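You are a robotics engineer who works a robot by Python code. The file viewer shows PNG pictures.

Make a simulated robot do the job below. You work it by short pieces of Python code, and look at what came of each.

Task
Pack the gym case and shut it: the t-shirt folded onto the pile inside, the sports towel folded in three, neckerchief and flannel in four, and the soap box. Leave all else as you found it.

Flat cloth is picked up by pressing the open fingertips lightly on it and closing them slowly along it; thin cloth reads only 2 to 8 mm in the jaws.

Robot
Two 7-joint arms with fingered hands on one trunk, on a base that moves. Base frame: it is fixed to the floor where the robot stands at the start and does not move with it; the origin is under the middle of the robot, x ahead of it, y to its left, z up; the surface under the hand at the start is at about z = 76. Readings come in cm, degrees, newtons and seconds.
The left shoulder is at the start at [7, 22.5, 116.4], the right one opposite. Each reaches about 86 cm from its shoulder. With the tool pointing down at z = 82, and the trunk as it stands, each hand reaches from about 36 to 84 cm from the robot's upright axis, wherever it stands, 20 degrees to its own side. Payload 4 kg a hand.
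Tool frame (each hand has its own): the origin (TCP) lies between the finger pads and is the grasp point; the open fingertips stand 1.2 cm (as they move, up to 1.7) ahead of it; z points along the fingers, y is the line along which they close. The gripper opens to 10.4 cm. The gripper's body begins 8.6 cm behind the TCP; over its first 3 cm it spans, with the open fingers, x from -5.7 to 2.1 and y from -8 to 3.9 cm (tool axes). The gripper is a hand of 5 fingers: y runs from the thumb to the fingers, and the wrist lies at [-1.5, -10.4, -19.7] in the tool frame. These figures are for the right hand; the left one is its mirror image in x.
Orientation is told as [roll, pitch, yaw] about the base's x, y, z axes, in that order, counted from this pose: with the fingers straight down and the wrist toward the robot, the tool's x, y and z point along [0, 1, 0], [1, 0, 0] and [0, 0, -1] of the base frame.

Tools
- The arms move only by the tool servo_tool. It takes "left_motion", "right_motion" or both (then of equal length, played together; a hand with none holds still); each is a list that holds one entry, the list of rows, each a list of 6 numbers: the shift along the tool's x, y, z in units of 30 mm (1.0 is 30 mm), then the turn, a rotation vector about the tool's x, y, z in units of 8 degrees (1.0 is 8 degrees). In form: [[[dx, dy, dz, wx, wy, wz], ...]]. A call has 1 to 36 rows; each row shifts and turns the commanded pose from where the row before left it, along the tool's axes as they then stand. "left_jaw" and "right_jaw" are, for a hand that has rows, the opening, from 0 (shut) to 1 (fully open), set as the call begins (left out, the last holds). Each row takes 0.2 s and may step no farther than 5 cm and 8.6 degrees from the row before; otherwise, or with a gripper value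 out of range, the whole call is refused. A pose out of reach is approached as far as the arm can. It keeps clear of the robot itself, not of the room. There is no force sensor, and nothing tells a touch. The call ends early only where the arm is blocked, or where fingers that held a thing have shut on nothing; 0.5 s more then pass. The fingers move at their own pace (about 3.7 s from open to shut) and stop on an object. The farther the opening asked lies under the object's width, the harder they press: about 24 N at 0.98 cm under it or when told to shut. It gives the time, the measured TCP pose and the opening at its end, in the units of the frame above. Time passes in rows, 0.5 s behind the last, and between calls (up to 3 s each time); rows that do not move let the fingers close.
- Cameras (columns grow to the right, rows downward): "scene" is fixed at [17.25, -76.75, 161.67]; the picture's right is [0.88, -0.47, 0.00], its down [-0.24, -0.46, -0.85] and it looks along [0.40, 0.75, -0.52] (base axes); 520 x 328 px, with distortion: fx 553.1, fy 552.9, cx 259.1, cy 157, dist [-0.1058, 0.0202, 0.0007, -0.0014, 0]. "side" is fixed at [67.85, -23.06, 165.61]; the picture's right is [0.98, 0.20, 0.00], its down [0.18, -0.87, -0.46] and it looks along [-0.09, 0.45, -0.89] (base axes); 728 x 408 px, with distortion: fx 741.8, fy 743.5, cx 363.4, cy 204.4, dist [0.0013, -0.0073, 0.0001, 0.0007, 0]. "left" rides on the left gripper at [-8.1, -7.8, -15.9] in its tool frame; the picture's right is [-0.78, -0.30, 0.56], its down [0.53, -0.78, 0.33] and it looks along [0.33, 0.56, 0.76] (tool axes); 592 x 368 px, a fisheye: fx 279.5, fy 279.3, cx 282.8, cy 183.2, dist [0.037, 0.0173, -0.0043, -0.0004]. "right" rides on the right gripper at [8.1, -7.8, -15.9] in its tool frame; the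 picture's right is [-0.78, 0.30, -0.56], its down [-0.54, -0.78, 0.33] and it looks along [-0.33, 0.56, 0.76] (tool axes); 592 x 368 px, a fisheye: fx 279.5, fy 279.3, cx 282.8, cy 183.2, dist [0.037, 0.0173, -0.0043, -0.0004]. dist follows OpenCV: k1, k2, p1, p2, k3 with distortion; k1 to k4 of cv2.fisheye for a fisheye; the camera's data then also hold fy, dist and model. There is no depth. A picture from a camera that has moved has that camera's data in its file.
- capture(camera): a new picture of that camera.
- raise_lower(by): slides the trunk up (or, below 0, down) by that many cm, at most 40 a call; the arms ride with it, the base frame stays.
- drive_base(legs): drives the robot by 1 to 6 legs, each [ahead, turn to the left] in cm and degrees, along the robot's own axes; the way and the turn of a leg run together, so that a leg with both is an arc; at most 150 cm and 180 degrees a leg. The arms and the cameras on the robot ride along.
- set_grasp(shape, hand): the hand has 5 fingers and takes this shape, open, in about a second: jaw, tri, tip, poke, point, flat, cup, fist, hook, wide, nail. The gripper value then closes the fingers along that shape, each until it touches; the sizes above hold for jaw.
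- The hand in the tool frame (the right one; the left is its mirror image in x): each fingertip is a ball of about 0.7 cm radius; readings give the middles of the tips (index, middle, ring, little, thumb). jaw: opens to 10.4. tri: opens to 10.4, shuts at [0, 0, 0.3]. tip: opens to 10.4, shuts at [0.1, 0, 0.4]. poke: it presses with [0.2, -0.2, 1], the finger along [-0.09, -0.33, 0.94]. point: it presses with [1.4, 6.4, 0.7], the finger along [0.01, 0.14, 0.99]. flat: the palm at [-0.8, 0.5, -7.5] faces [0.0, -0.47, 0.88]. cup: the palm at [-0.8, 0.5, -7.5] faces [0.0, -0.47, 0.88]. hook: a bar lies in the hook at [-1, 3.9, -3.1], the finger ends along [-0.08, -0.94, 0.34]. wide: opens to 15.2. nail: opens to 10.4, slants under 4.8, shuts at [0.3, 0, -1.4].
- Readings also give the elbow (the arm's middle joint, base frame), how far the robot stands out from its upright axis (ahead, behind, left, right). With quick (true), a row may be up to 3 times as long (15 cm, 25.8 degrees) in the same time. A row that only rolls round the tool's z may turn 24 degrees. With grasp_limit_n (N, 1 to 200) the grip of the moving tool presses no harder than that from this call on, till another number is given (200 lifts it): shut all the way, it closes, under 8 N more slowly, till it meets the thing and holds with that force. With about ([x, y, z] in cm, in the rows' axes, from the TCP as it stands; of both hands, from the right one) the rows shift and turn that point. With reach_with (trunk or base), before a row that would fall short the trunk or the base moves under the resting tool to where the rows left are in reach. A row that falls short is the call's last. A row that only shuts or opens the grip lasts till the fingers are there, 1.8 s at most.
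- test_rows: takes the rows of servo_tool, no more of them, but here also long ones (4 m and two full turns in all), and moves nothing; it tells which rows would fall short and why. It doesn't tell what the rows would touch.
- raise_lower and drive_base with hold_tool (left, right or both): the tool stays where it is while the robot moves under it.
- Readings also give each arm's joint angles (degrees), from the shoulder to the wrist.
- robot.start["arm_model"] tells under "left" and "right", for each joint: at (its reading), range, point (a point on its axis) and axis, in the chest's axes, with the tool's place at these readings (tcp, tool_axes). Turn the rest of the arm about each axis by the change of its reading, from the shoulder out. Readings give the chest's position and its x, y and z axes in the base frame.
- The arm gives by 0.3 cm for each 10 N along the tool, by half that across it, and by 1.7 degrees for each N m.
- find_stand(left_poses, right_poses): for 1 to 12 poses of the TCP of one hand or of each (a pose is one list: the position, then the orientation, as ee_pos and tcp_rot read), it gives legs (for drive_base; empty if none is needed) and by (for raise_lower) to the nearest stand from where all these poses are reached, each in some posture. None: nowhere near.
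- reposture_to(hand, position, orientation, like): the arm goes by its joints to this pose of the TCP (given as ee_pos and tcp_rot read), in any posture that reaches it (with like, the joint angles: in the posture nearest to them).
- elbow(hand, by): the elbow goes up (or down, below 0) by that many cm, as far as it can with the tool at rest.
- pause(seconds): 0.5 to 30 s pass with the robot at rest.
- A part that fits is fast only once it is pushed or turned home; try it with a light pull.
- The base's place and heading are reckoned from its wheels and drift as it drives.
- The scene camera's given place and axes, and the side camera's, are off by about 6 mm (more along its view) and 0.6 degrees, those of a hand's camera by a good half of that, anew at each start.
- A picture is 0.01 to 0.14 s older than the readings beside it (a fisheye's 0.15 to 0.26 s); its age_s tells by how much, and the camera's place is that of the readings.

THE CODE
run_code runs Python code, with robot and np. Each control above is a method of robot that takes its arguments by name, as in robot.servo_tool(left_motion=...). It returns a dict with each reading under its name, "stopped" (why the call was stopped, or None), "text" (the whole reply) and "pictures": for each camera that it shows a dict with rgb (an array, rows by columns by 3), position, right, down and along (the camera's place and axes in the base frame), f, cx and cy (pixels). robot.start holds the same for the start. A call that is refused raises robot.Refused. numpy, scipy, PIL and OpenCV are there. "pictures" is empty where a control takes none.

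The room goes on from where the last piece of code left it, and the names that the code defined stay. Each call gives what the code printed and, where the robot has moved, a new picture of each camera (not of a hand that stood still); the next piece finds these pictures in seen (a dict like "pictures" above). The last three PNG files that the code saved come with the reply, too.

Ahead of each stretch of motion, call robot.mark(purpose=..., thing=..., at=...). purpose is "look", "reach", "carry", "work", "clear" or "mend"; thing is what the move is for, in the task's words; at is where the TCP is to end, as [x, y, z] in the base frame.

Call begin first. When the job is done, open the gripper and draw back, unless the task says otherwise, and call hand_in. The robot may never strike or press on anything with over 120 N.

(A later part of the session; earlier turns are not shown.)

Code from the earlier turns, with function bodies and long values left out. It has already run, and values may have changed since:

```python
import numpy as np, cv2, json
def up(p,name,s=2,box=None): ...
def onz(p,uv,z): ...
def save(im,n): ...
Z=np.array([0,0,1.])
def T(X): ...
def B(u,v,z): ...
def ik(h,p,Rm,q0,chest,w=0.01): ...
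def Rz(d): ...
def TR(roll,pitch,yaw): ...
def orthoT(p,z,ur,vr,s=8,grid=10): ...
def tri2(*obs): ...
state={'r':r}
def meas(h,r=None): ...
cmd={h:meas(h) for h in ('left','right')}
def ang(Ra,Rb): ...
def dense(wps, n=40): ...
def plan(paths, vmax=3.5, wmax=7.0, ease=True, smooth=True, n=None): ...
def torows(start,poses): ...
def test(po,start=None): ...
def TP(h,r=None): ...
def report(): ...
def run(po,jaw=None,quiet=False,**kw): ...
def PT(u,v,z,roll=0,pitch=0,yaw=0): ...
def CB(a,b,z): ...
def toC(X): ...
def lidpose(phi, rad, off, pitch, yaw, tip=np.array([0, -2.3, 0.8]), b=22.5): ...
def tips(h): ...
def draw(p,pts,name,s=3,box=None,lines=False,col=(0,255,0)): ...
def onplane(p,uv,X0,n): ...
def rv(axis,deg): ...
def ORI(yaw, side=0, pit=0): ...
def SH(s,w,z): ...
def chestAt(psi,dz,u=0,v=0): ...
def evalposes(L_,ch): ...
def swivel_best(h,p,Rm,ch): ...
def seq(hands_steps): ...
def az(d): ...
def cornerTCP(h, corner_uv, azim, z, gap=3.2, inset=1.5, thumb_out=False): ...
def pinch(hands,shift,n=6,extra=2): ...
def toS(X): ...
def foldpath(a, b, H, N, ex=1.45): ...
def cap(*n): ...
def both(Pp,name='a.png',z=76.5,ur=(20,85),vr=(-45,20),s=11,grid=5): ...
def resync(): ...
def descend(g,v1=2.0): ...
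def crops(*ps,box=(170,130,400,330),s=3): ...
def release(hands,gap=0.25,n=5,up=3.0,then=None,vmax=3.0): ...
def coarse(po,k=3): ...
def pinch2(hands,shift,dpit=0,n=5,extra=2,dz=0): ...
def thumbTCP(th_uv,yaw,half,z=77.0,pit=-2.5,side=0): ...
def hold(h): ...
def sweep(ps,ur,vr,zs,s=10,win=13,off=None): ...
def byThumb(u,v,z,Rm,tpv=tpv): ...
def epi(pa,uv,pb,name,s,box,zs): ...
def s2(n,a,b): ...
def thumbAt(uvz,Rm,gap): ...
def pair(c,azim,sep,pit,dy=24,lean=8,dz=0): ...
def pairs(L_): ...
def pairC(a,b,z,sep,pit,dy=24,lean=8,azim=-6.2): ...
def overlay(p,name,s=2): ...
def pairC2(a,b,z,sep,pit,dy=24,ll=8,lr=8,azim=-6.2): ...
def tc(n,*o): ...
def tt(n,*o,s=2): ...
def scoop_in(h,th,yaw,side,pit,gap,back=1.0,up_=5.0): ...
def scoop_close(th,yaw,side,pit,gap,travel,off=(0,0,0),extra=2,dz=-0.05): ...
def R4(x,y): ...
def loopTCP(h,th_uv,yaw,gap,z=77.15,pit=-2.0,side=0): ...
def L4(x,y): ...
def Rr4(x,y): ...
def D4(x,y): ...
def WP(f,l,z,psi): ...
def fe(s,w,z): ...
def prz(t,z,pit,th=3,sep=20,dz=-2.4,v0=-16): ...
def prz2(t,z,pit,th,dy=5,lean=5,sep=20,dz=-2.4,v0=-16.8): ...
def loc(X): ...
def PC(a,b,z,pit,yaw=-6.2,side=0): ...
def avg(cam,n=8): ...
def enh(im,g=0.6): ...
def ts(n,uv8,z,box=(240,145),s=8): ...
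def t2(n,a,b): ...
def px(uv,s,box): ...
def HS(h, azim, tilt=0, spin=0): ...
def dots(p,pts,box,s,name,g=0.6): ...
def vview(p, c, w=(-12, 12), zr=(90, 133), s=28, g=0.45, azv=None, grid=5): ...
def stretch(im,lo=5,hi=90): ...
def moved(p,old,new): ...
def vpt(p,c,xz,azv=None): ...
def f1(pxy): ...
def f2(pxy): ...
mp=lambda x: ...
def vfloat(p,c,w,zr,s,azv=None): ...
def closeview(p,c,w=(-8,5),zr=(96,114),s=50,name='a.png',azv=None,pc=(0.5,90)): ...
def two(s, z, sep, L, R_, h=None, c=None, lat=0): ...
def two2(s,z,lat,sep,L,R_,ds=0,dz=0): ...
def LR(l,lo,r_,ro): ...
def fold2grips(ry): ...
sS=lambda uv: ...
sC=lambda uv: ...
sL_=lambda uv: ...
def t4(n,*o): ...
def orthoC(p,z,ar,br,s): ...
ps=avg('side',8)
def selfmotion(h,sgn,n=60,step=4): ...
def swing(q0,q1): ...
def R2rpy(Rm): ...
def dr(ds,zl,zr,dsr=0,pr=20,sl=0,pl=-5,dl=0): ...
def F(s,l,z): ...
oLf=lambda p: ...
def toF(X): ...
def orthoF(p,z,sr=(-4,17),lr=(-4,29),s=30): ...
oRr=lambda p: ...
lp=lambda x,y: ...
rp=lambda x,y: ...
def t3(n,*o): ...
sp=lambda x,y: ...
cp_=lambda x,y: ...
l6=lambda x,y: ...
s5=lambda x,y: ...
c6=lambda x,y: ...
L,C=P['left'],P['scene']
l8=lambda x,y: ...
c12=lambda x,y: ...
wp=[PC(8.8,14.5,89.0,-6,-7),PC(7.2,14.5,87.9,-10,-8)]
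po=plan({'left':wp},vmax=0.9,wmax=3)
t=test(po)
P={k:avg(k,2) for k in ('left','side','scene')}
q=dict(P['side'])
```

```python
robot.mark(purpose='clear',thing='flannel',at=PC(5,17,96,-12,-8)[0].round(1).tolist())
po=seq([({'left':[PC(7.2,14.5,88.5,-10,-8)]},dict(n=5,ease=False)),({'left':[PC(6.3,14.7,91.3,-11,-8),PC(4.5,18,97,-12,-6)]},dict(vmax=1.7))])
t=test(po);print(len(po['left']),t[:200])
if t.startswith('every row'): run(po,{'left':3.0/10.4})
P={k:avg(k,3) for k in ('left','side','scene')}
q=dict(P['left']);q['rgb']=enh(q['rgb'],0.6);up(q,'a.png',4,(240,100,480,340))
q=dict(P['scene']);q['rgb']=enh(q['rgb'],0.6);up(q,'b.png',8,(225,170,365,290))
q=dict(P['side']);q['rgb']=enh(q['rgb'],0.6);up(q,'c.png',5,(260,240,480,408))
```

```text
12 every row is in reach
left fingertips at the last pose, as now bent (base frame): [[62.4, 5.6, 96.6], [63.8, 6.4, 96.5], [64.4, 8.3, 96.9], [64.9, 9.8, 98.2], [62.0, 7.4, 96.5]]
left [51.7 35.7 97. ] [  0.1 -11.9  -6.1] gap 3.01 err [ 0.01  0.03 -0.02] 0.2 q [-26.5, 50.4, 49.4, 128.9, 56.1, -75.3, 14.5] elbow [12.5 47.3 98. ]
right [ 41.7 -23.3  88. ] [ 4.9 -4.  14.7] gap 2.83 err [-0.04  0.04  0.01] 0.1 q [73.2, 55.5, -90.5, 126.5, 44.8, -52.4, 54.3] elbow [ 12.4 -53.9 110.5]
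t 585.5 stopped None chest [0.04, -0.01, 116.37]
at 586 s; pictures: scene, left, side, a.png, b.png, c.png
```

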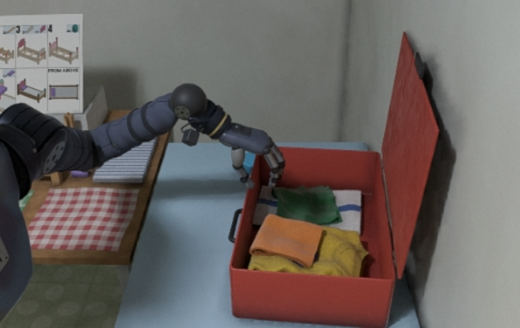

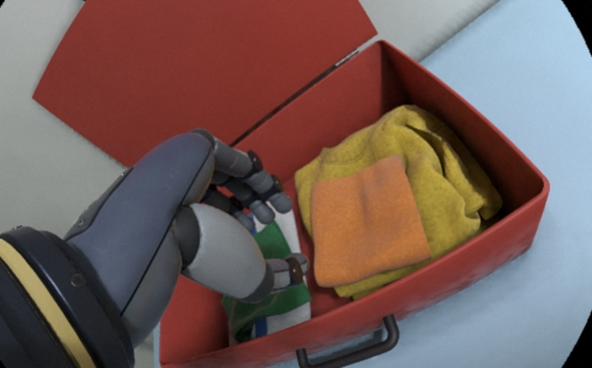

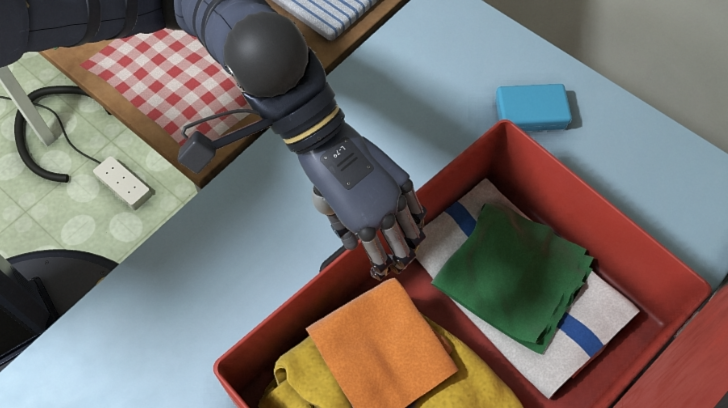

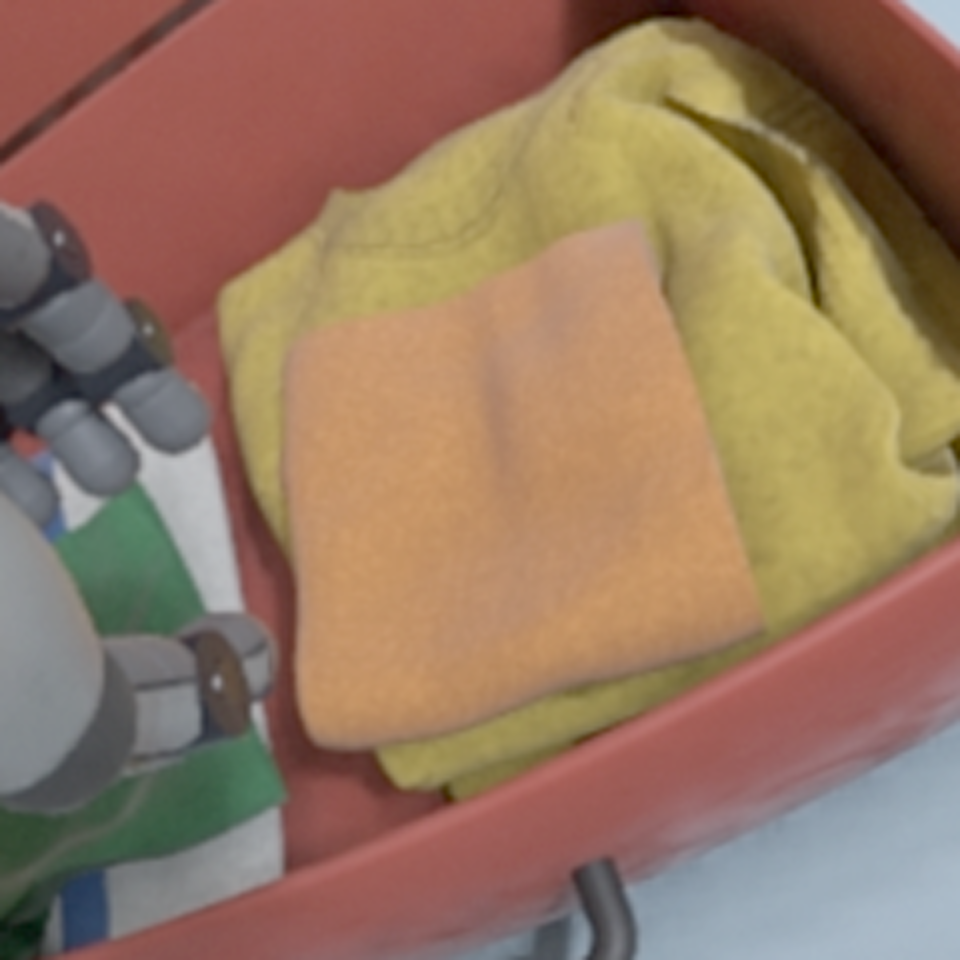

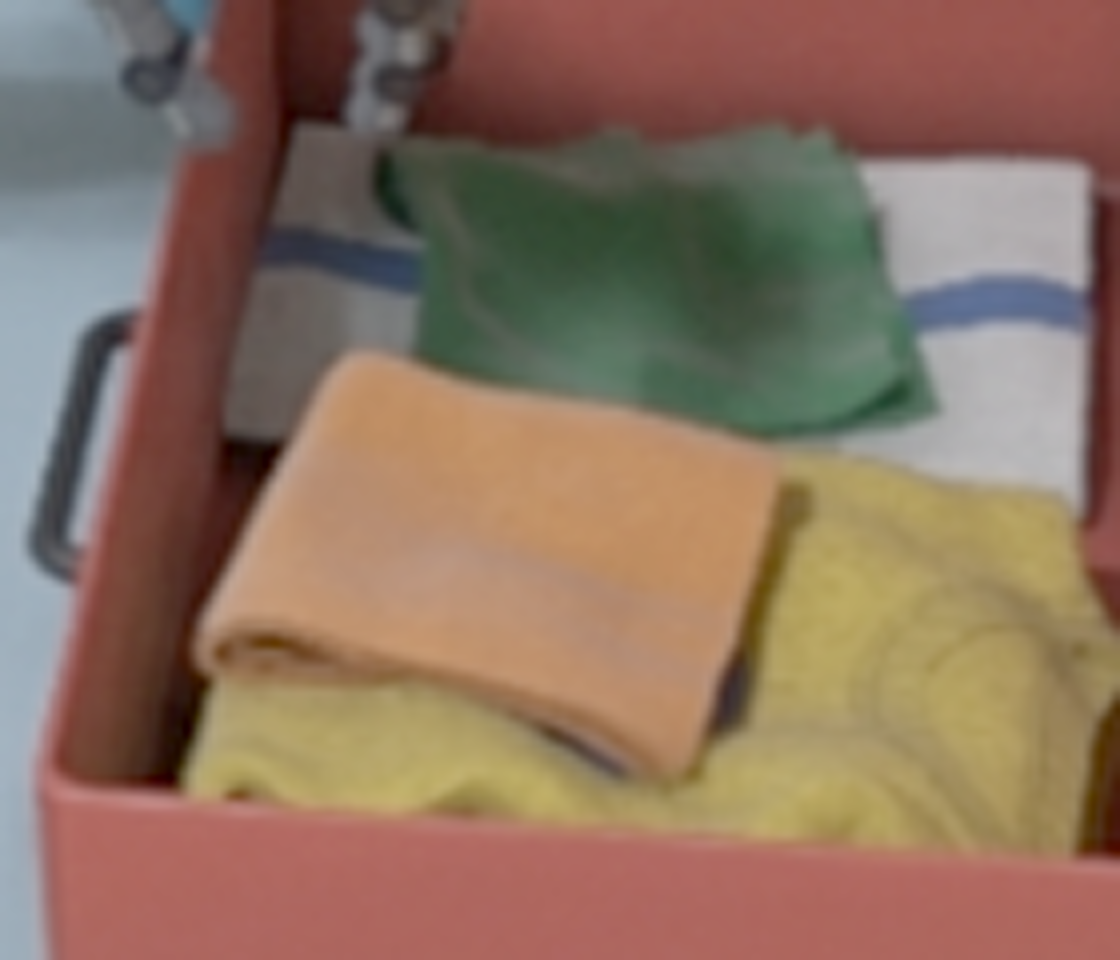

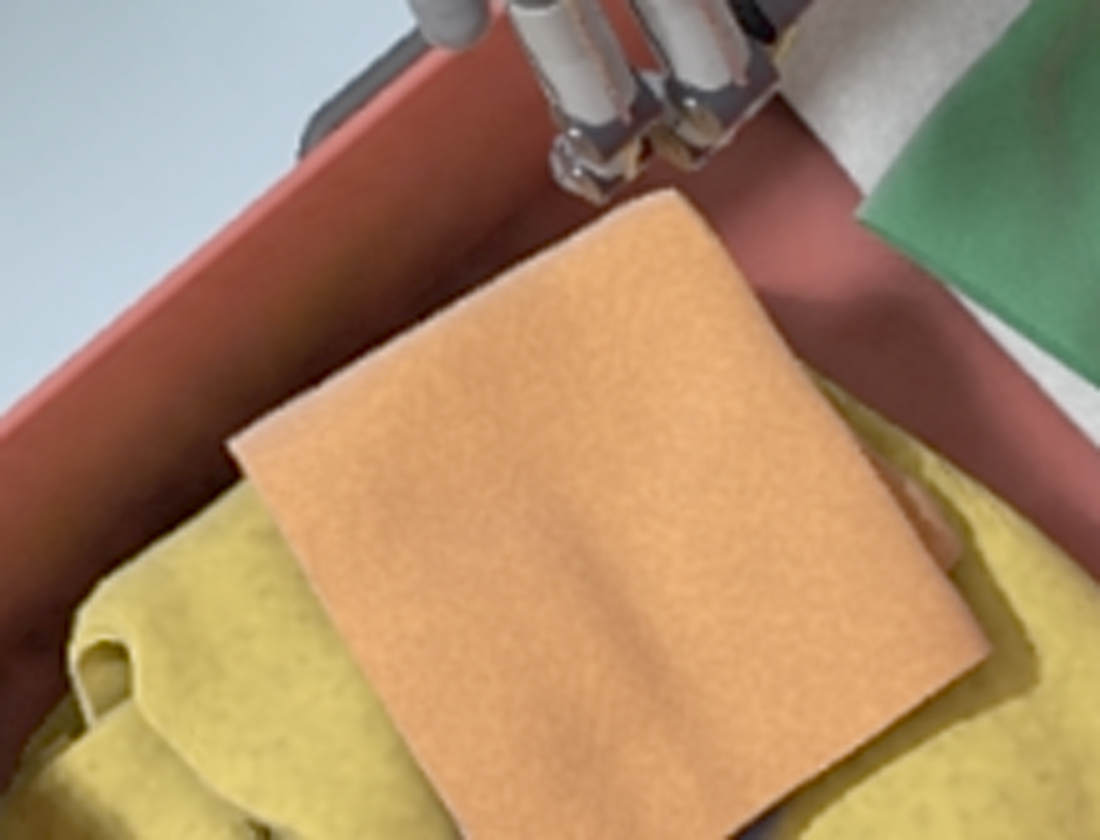

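```python
L,S,C=P['left'],P['side'],P['scene']
l4=lambda x,y:(x/4+240-0.375,y/4+100-0.375)
s5=lambda x,y:(x/5+260-0.4,y/5+240-0.4)
c8=lambda x,y:(x/8+225-0.44,y/8+170-0.44)
t3('FR',(L,l4(765,630)),(S,s5(228,445)))
t3('FR C',(L,l4(765,630)),(C,c8(200,645)))
t3('FL',(L,l4(320,742)),(S,s5(670,192)))
t3('FL C',(L,l4(320,742)),(C,c8(355,355)))
t3('BL',(L,l4(295,338)),(S,s5(988,652)))
t3('BR C',(L,l4(640,222)),(C,c8(682,772)))
up(S,'a.png',8,(470,65,600,155))
up(ps,'b.png',1)
def toC_(X): return np.round(toC(X),1)
for z in (78,79,80): print(z,[T(onz(S,uv,z)).tolist() for uv in ((497,87),(564,84),(571,122),(502,126))])
print(state['r']['stands out'])
```

```text
FR [ 2.2 10.4 86.2] [0.19, 0.19]
FR C [ 2.3 10.7 86.1] [0.04, 0.04]
FL [ 4.7 21.5 86.8] [0.02, 0.02]
FL C [ 4.9 21.6 87.2] [0.37, 0.37]
BL [17.  18.8 86.9] [0.24, 0.24]
BR C [14.9  8.  85.4] [0.15, 0.15]
78 [[42.7, 74.8, 78.0], [49.7, 81.6, 78.0], [54.2, 76.6, 78.0], [47.2, 69.7, 78.0]]
79 [[43.0, 74.0, 79.0], [50.0, 80.8, 79.0], [54.4, 75.9, 79.0], [47.5, 69.1, 79.0]]
80 [[43.3, 73.3, 80.0], [50.2, 80.0, 80.0], [54.6, 75.2, 80.0], [47.7, 68.4, 80.0]]
[53.0, 27.0, 56.0, 55.0]
at 586 s; pictures: a.png, b.png
```

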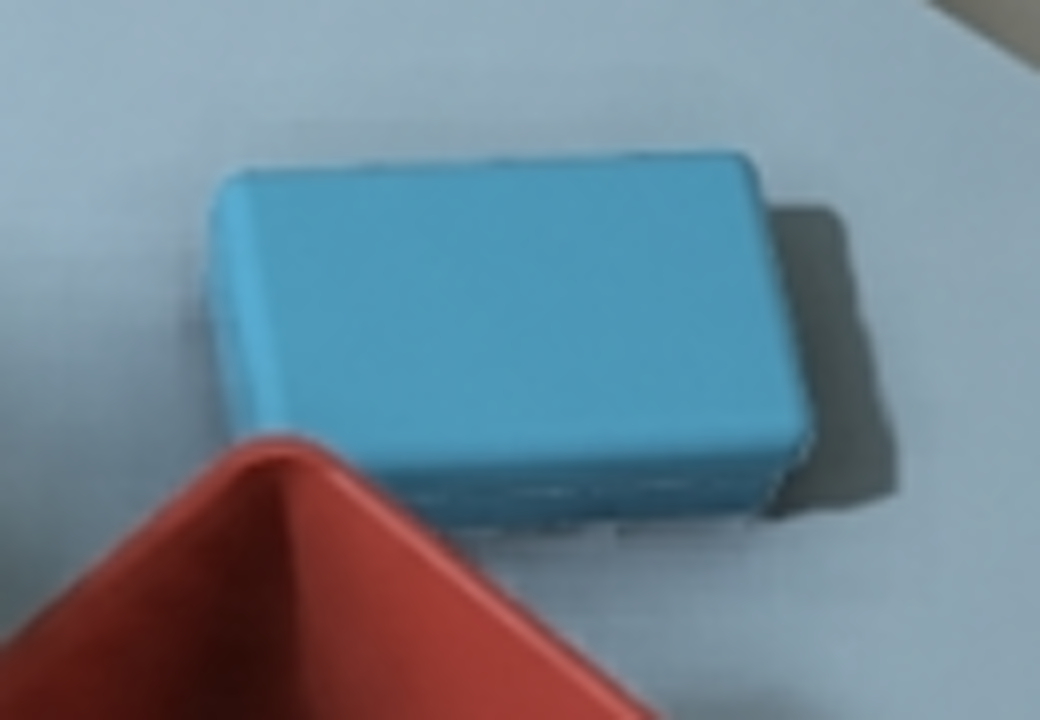

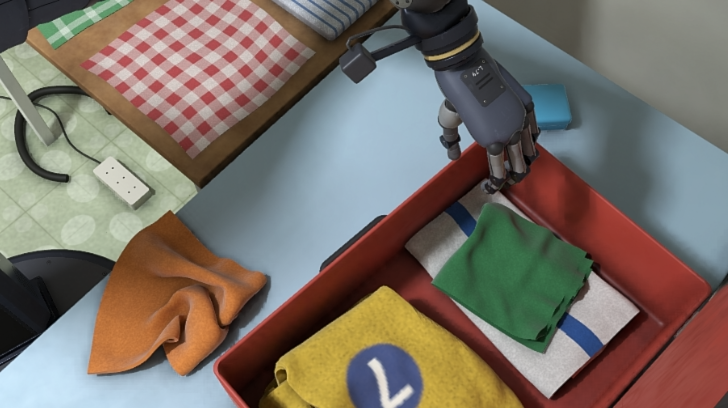

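```python
r=state['r'];ch=(np.array(r['chest position']),np.array(r['chest axes']).T)
gS=(B(48.8,74.6,78.2),ORI(44.5,0,0))
evalposes([('soap','left',*gS),('pre','left',gS[0]+Z*10,gS[1]),('up','left',gS[0]+Z*18,gS[1]),('put','left',*PC(13,35,83,0))],ch)
wp=[(B(46,54,98),ORI(18,0,-8)),(B(46.5,70,93),ORI(40,0,-2)),(B(48.2,74,86.5),ORI(44.5,0,0))]
po=plan({'left':wp+[gS]},vmax=3.6,wmax=6)
print(len(po['left']),test(po)[:500])
```

```text
soap      left   e=0.0 mg=52 q=[-10, 53, 51, 54, 38, -56, 3] elbow=[18.1 46.6 97.7] wrist=[40.3 68.4 97.9]
  pre       left   e=0.0 mg=40 q=[0, 53, 62, 64, 26, -75, -3] elbow=[21.  46.1 98.1] wrist=[ 40.3  68.4 107.9]
  up        left   e=0.0 mg=39 q=[74, 108, -84, 66, 84, -49, 24] elbow=[ 13.6  52.8 118.9] wrist=[ 40.3  68.4 115.9]
  put       left   e=0.0 mg=47 q=[2, 53, 27, 73, 59, -68, -22] elbow=[22.6 45.1 97.5] wrist=[ 51.8  54.3 102.7]
17 every row is in reach
left fingertips at the last pose, as now bent (base frame): [[81.2, 41.6, 77.8], [80.8, 43.3, 77.8], [80.2, 44.9, 78.2], [80.0, 46.4, 79.4], [76.7, 41.0, 77.9]]
at 586 s; pictures: scene, side
```

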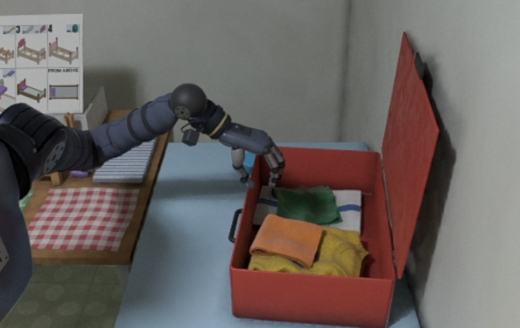

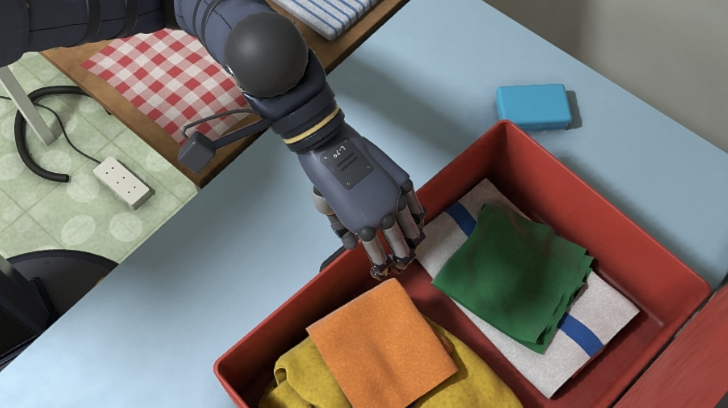

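```python
robot.mark(purpose='reach',thing='soap box',at=gS[0].round(1).tolist())
r=robot.set_grasp(shape='wide',hand='left');state['r']=r
print(r['left_finger_gap'],r['left_fingertips'])
po=plan({'left':wp},vmax=3.6,wmax=6)
t=test(po);print(len(po['left']),t[:100])
if t.startswith('every row'): run(po,{'left':12.8/15.2})
print(state['r']['left_fingertips'])
P={k:avg(k,3) for k in ('left','side','scene')}
up(P['left'],'a.png',3,(130,80,480,368))
save(enh(orthoT(P['left'],79.5,(38,60),(62,86),32,2),0.8),'b.png')
```

```text
15.1 [[-0.6, 8.18, -1.47], [1.06, 8.05, -1.18], [2.77, 8.08, -1.44], [4.65, 7.22, -3.27], [0.05, -8.18, -1.32]]
14 every row is in reach
left fingertips at the last pose, as now bent (base frame): [[86.1, 43.0, 87.9
left [48.2 74.1 86.5] [-0.2  0.2 44.6] gap 12.94 err [-0.    0.08 -0.02] 0.3 q [-23.4, 58.1, 57.3, 65.5, 44.3, -65.2, 10.5] elbow [ 15.5  49.  101.3]
right [ 41.7 -23.3  88. ] [ 4.9 -4.  14.7] gap 2.83 err [-0.03  0.05  0.01] 0.1 q [73.1, 55.5, -90.5, 126.5, 44.7, -52.4, 54.4] elbow [ 12.4 -53.9 110.5]
t 589.7 stopped None chest [0.05, 0.0, 116.4]
[[-0.59, 6.95, -0.5], [1.05, 7.07, -0.37], [2.82, 7.17, -0.77], [4.26, 6.8, -2.74], [-0.06, -7.08, -0.59]]
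at 590 s; pictures: scene, left, side, a.png, b.png
```

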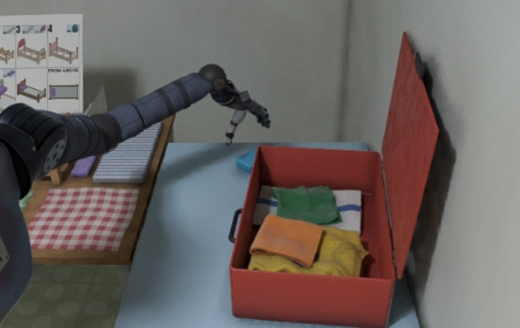

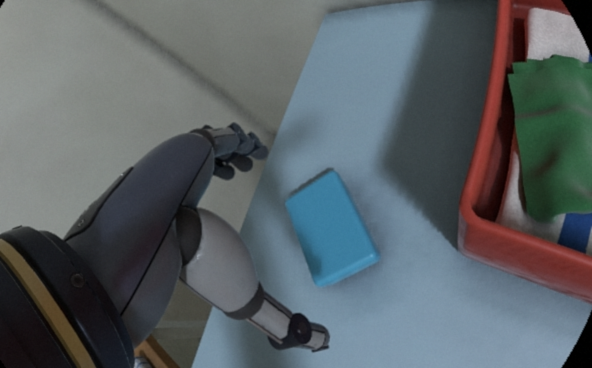

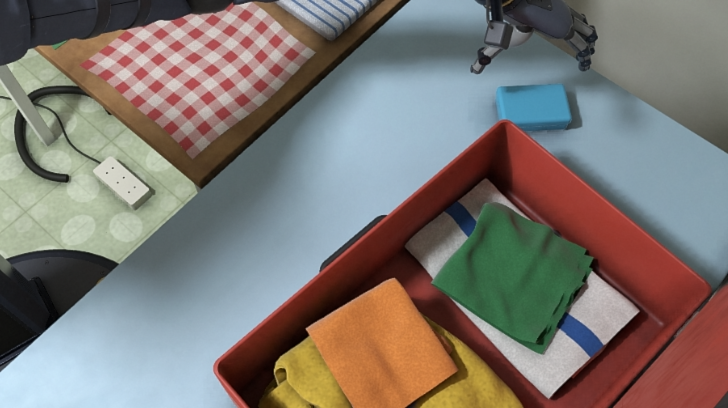

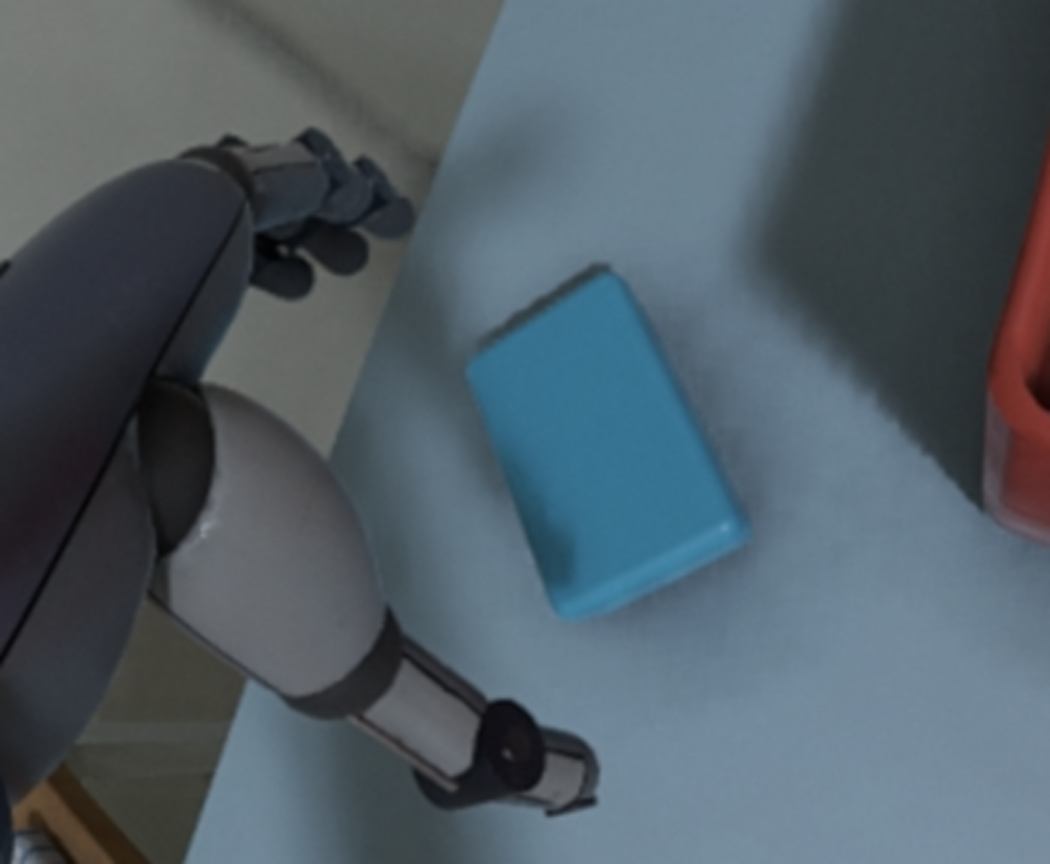

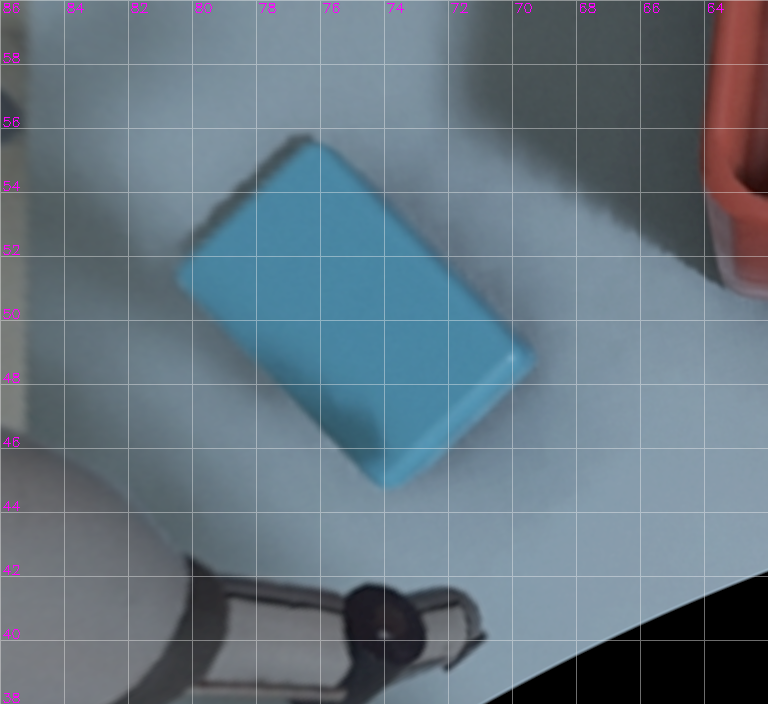

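```python
gS=(B(50.4,74.65,78.2),ORI(45,0,0))
po=seq([({'left':[(gS[0]+Z*3.8,gS[1]),gS]},dict(vmax=1.7))])
t=test(po);print(len(po['left']),t[:100])
if t.startswith('every row'):
    robot.mark(purpose='reach',thing='soap box',at=gS[0].round(1).tolist())
    run(po)
    Pm=cap('left')
    run({'left':[gS]*6},{'left':0.0},grasp_limit_n=15)
    r=state['r'];print(r['left_fingertips'])
    if 8.5<r['left_finger_gap']<10.5:
        po=plan({'left':[(gS[0]+Z*8,gS[1]),(B(51,72,96),ORI(40,0,0))]},vmax=2.6)
        t=test(po);print(len(po['left']),t[:100])
        if t.startswith('every row'):
            robot.mark(purpose='carry',thing='soap box',at=PC(13,35,83,0)[0].round(1).tolist())
            run(po)
P={k:avg(k,2) for k in ('left','side')}
up(Pm['left'],'a.png',2);up(P['left'],'b.png',2)
```

```text
6 every row is in reach
left fingertips at the last pose, as now bent (base frame): [[87.2, 42.2, 78.7
left [50.5 74.7 78.2] [-0.1  0.2 45. ] gap 12.94 err [ 0.05  0.   -0.04] 0.2 q [-12.5, 58.3, 40.8, 50.4, 45.3, -51.5, 8.7] elbow [ 18.6  48.1 100.3]
right [ 41.7 -23.3  88. ] [ 4.9 -4.  14.7] gap 2.83 err [-0.04  0.05  0.  ] 0.1 q [73.1, 55.5, -90.6, 126.5, 44.7, -52.4, 54.4] elbow [ 12.4 -53.9 110.5]
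t 591.2 stopped None chest [0.05, 0.0, 116.41]
left [50.4 74.7 78.3] [-0.3  0.1 45.1] gap 10.22 err [-0.    0.    0.07] 0.3 q [-12.7, 58.3, 41.2, 50.6, 45.4, -51.5, 8.7] elbow [ 18.5  48.  100.3]
right [ 41.7 -23.3  88. ] [ 4.9 -4.  14.7] gap 2.83 err [-0.06  0.03  0.01] 0.1 q [73.1, 55.5, -90.6, 126.5, 44.7, -52.4, 54.4] elbow [ 12.4 -53.9 110.5]
t 594.2 stopped None chest [0.01, -0.02, 116.41]
[[-0.6, 5.81, 0.24], [1.04, 5.38, 0.44], [2.7, 5.33, -0.01], [4.39, 4.94, -1.51], [-0.02, -5.84, 0.27]]
9 every row is in reach
left fingertips at the last pose, as now bent (base frame): [[85.3, 38.8, 95.7
left [51. 72. 96.] [-0.  -0.1 40.1] gap 9.92 err [-0.01  0.02  0.01] 0.1 q [-23.6, 66.0, 61.3, 69.0, 47.8, -75.4, 9.9] elbow [ 17.5  50.5 105.3]
right [ 41.7 -23.3  88. ] [ 4.9 -4.  14.7] gap 2.83 err [-0.04  0.04  0.01] 0.1 q [73.0, 55.5, -90.6, 126.5, 44.6, -52.3, 54.4] elbow [ 12.4 -53.9 110.5]
t 596.4 stopped None chest [0.04, -0.01, 116.46]
at 596 s; pictures: scene, left, side, a.png, b.png
```

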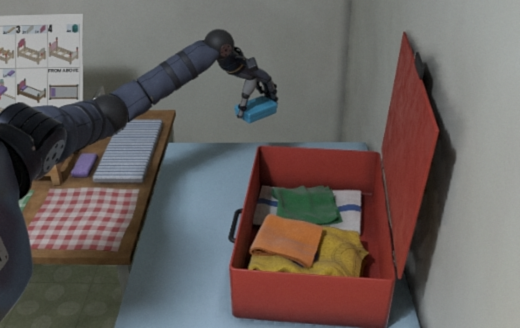

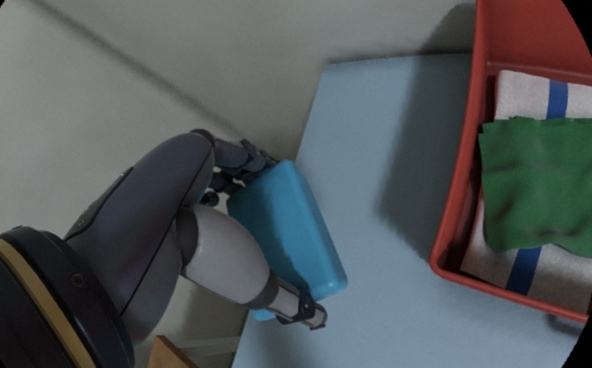

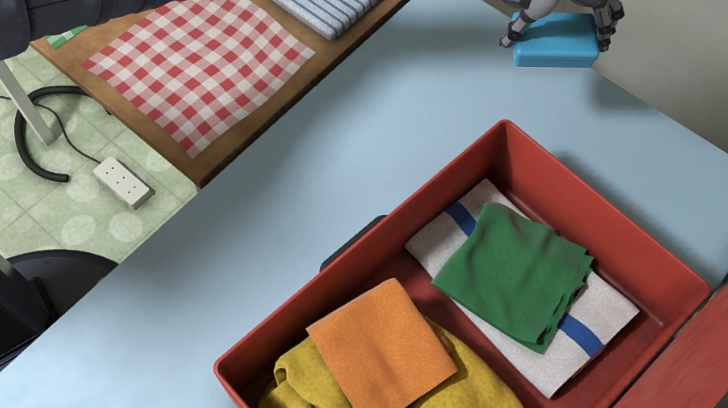

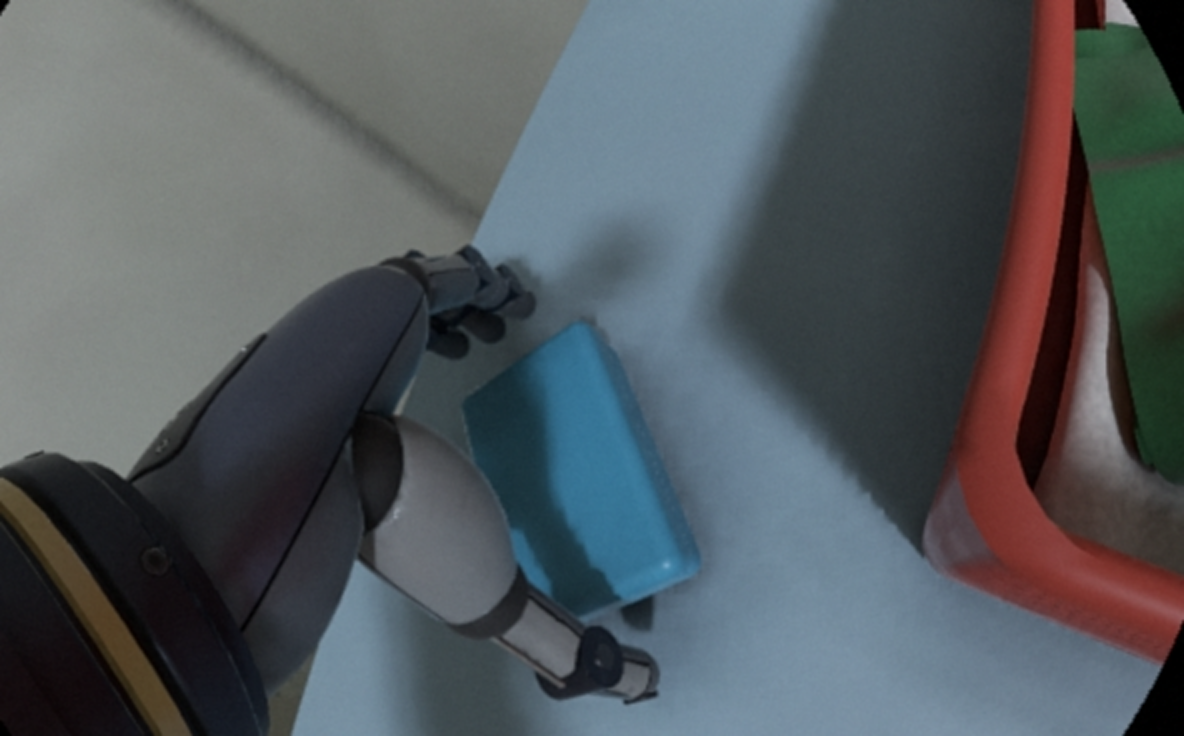

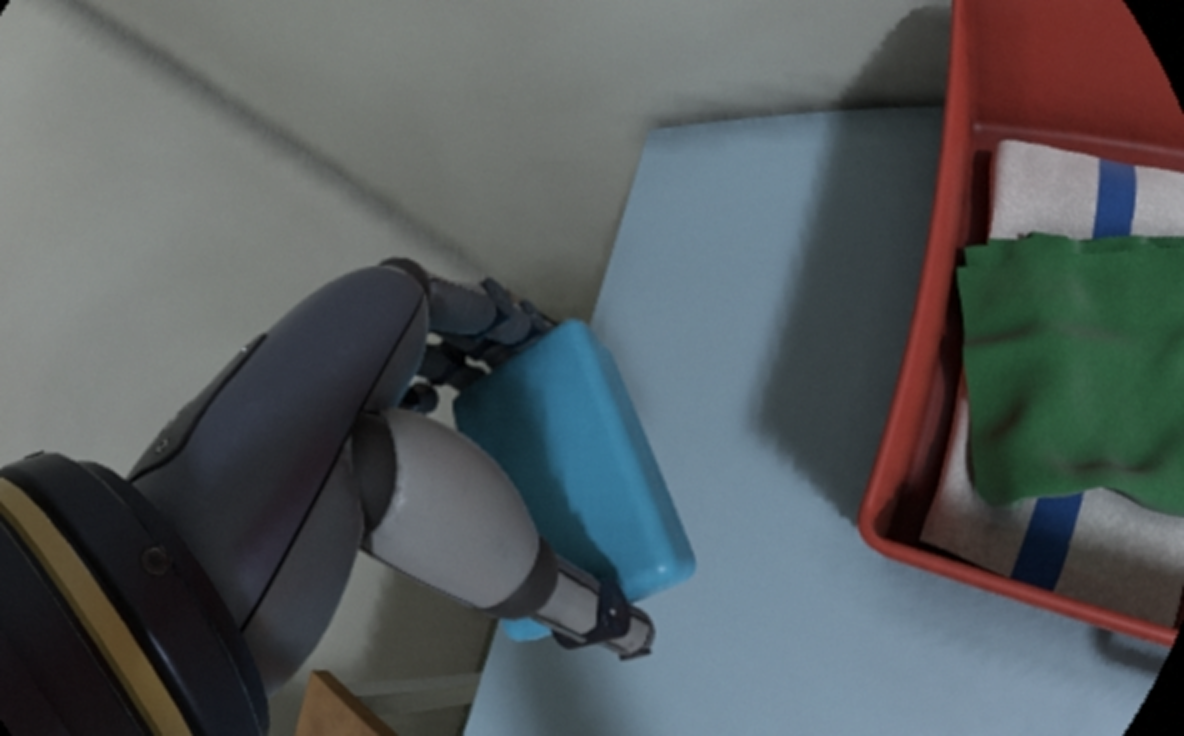

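```python
put=PC(12.8,34.8,81.9,0,4)
po=seq([({'left':[(B(56,61,96.5),ORI(22,0,0)),PC(12.6,35.5,93,0,6),PC(12.8,34.8,84,0,4)]},dict(vmax=3.0,wmax=6)),({'left':[put]},dict(vmax=0.7,ease=False))])
t=test(po);print(len(po['left']),t[:100],min(toC(p)[2] for p,_ in po['left'] if toC(p)[1]>38.5))
if t.startswith('every row'):
    robot.mark(purpose='carry',thing='soap box',at=put[0].round(1).tolist())
    run(po)
P={k:avg(k,2) for k in ('left','side','scene')}
q=dict(P['left']);q['rgb']=enh(q['rgb'],0.7);up(q,'a.png',2)
q=dict(P['scene']);q['rgb']=enh(q['rgb'],0.6);up(q,'b.png',7,(235,140,385,260))
```

```text
16 every row is in reach
left fingertips at the last pose, as now bent (base frame): [[83.8, 12.2, 81.6 96.2
left [61.8 51.5 81.9] [-0.  -0.1  4.2] gap 10.06 err [0.03 0.   0.01] 0.2 q [-11.2, 65.7, 16.4, 77.6, 64.4, -51.7, 2.4] elbow [ 20.3  49.1 103.2]
right [ 41.7 -23.3  88. ] [ 4.9 -4.  14.7] gap 2.83 err [-0.02  0.04  0.01] 0.1 q [73.2, 55.5, -90.5, 126.6, 44.8, -52.4, 54.3] elbow [ 12.4 -53.9 110.5]
t 600.0 stopped None chest [0.06, -0.01, 116.34]
at 600 s; pictures: scene, left, side, a.png, b.png
```

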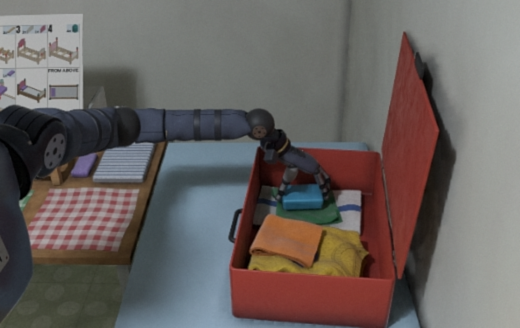

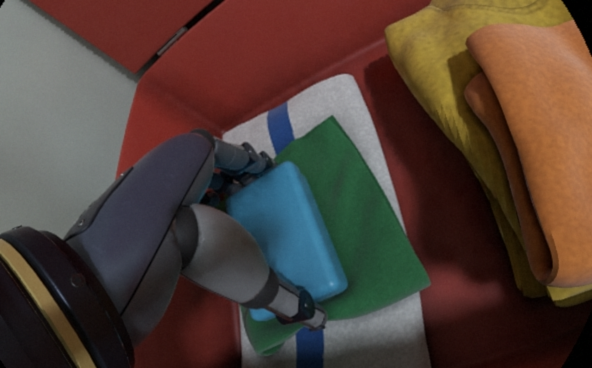

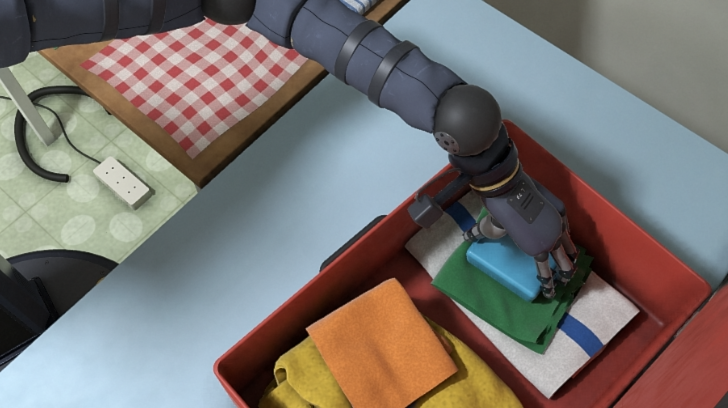

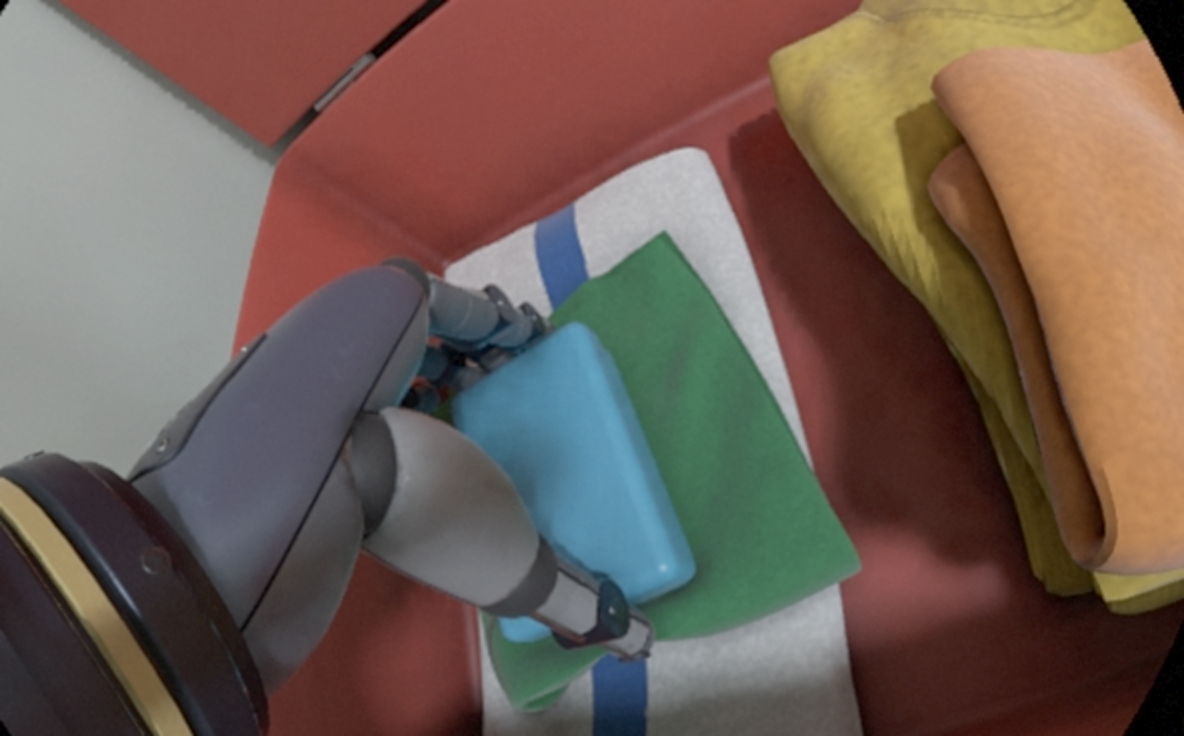

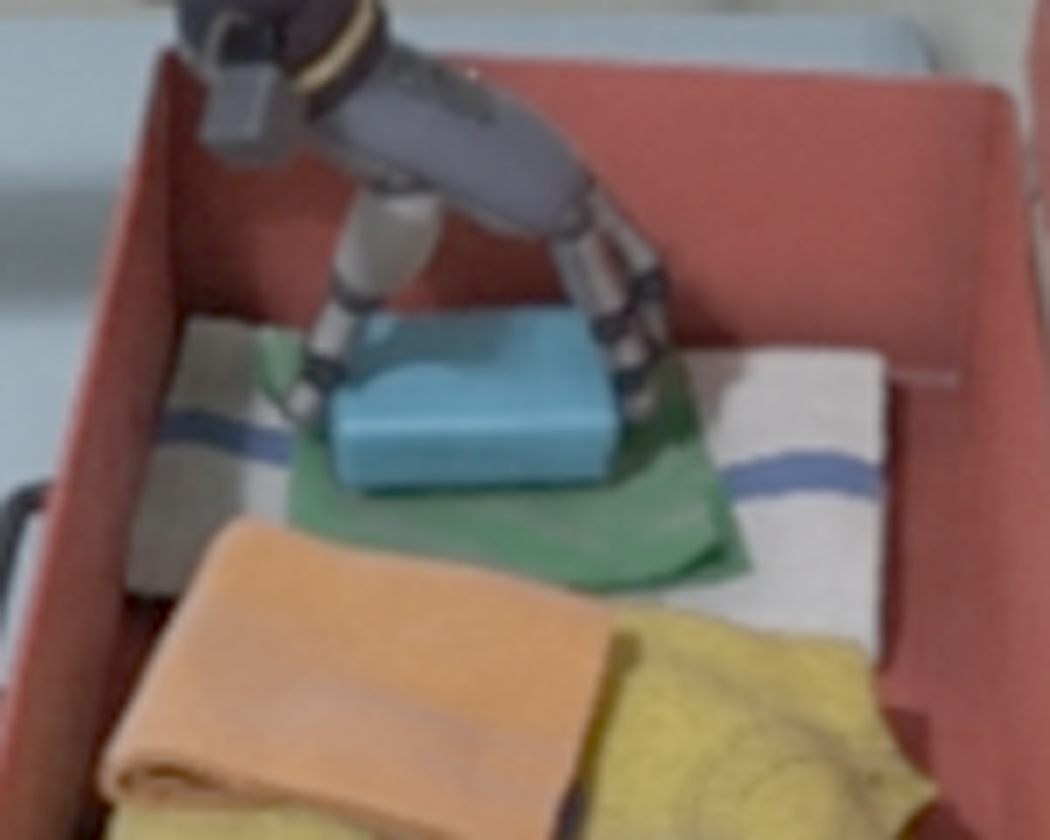

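```python
Lb=P['left']
po=plan({'left':[PC(12.8,34.8,81.45,0,4)]},n=2,ease=False)
run(po,quiet=True);print(np.round(meas('left')[0]-cmd['left'][0],2))
robot.mark(purpose='clear',thing='soap box',at=PC(13,33,97,-10,0)[0].round(1).tolist())
po=seq([({'left':[PC(12.8,34.8,81.6,0,4)]},dict(n=4,ease=False)),({'left':[PC(12.8,34.8,88,0,4),PC(13,32,98,-12,0)]},dict(vmax=2.6))])
t=test(po);print(len(po['left']),t[:100])
if t.startswith('every row'): run(po,{'left':12.0/15.2},grasp_limit_n=200)
P={k:avg(k,4) for k in ('left','side','scene')}
q=dict(P['left']);q['rgb']=enh(q['rgb'],0.7);up(q,'a.png',2)
q=dict(P['scene']);q['rgb']=enh(q['rgb'],0.6);up(q,'b.png',7,(235,160,385,285))
q=dict(Lb);q['rgb']=enh(q['rgb'],0.6);up(q,'c.png',4,(420,0,592,320))
```

```text
[ 0.01  0.05 -0.03]
12 every row is in reach
left fingertips at the last pose, as now bent (base frame): [[82.2, 9.4, 98.9]
left [61.7 48.7 98. ] [ -0.  -11.9  -0. ] gap 11.42 err [ 0.   -0.01 -0.02] 0.1 q [-20.1, 65.6, 43.5, 95.4, 64.7, -63.1, 3.5] elbow [ 18.3  50.1 104.3]
right [ 41.7 -23.3  88. ] [ 4.9 -4.  14.7] gap 2.83 err [-0.04  0.04  0.  ] 0.1 q [73.1, 55.5, -90.5, 126.5, 44.8, -52.4, 54.3] elbow [ 12.4 -53.9 110.5]
t 604.4 stopped None chest [0.03, -0.02, 116.38]
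at 604 s; pictures: scene, left, side, a.png, b.png, c.png
```

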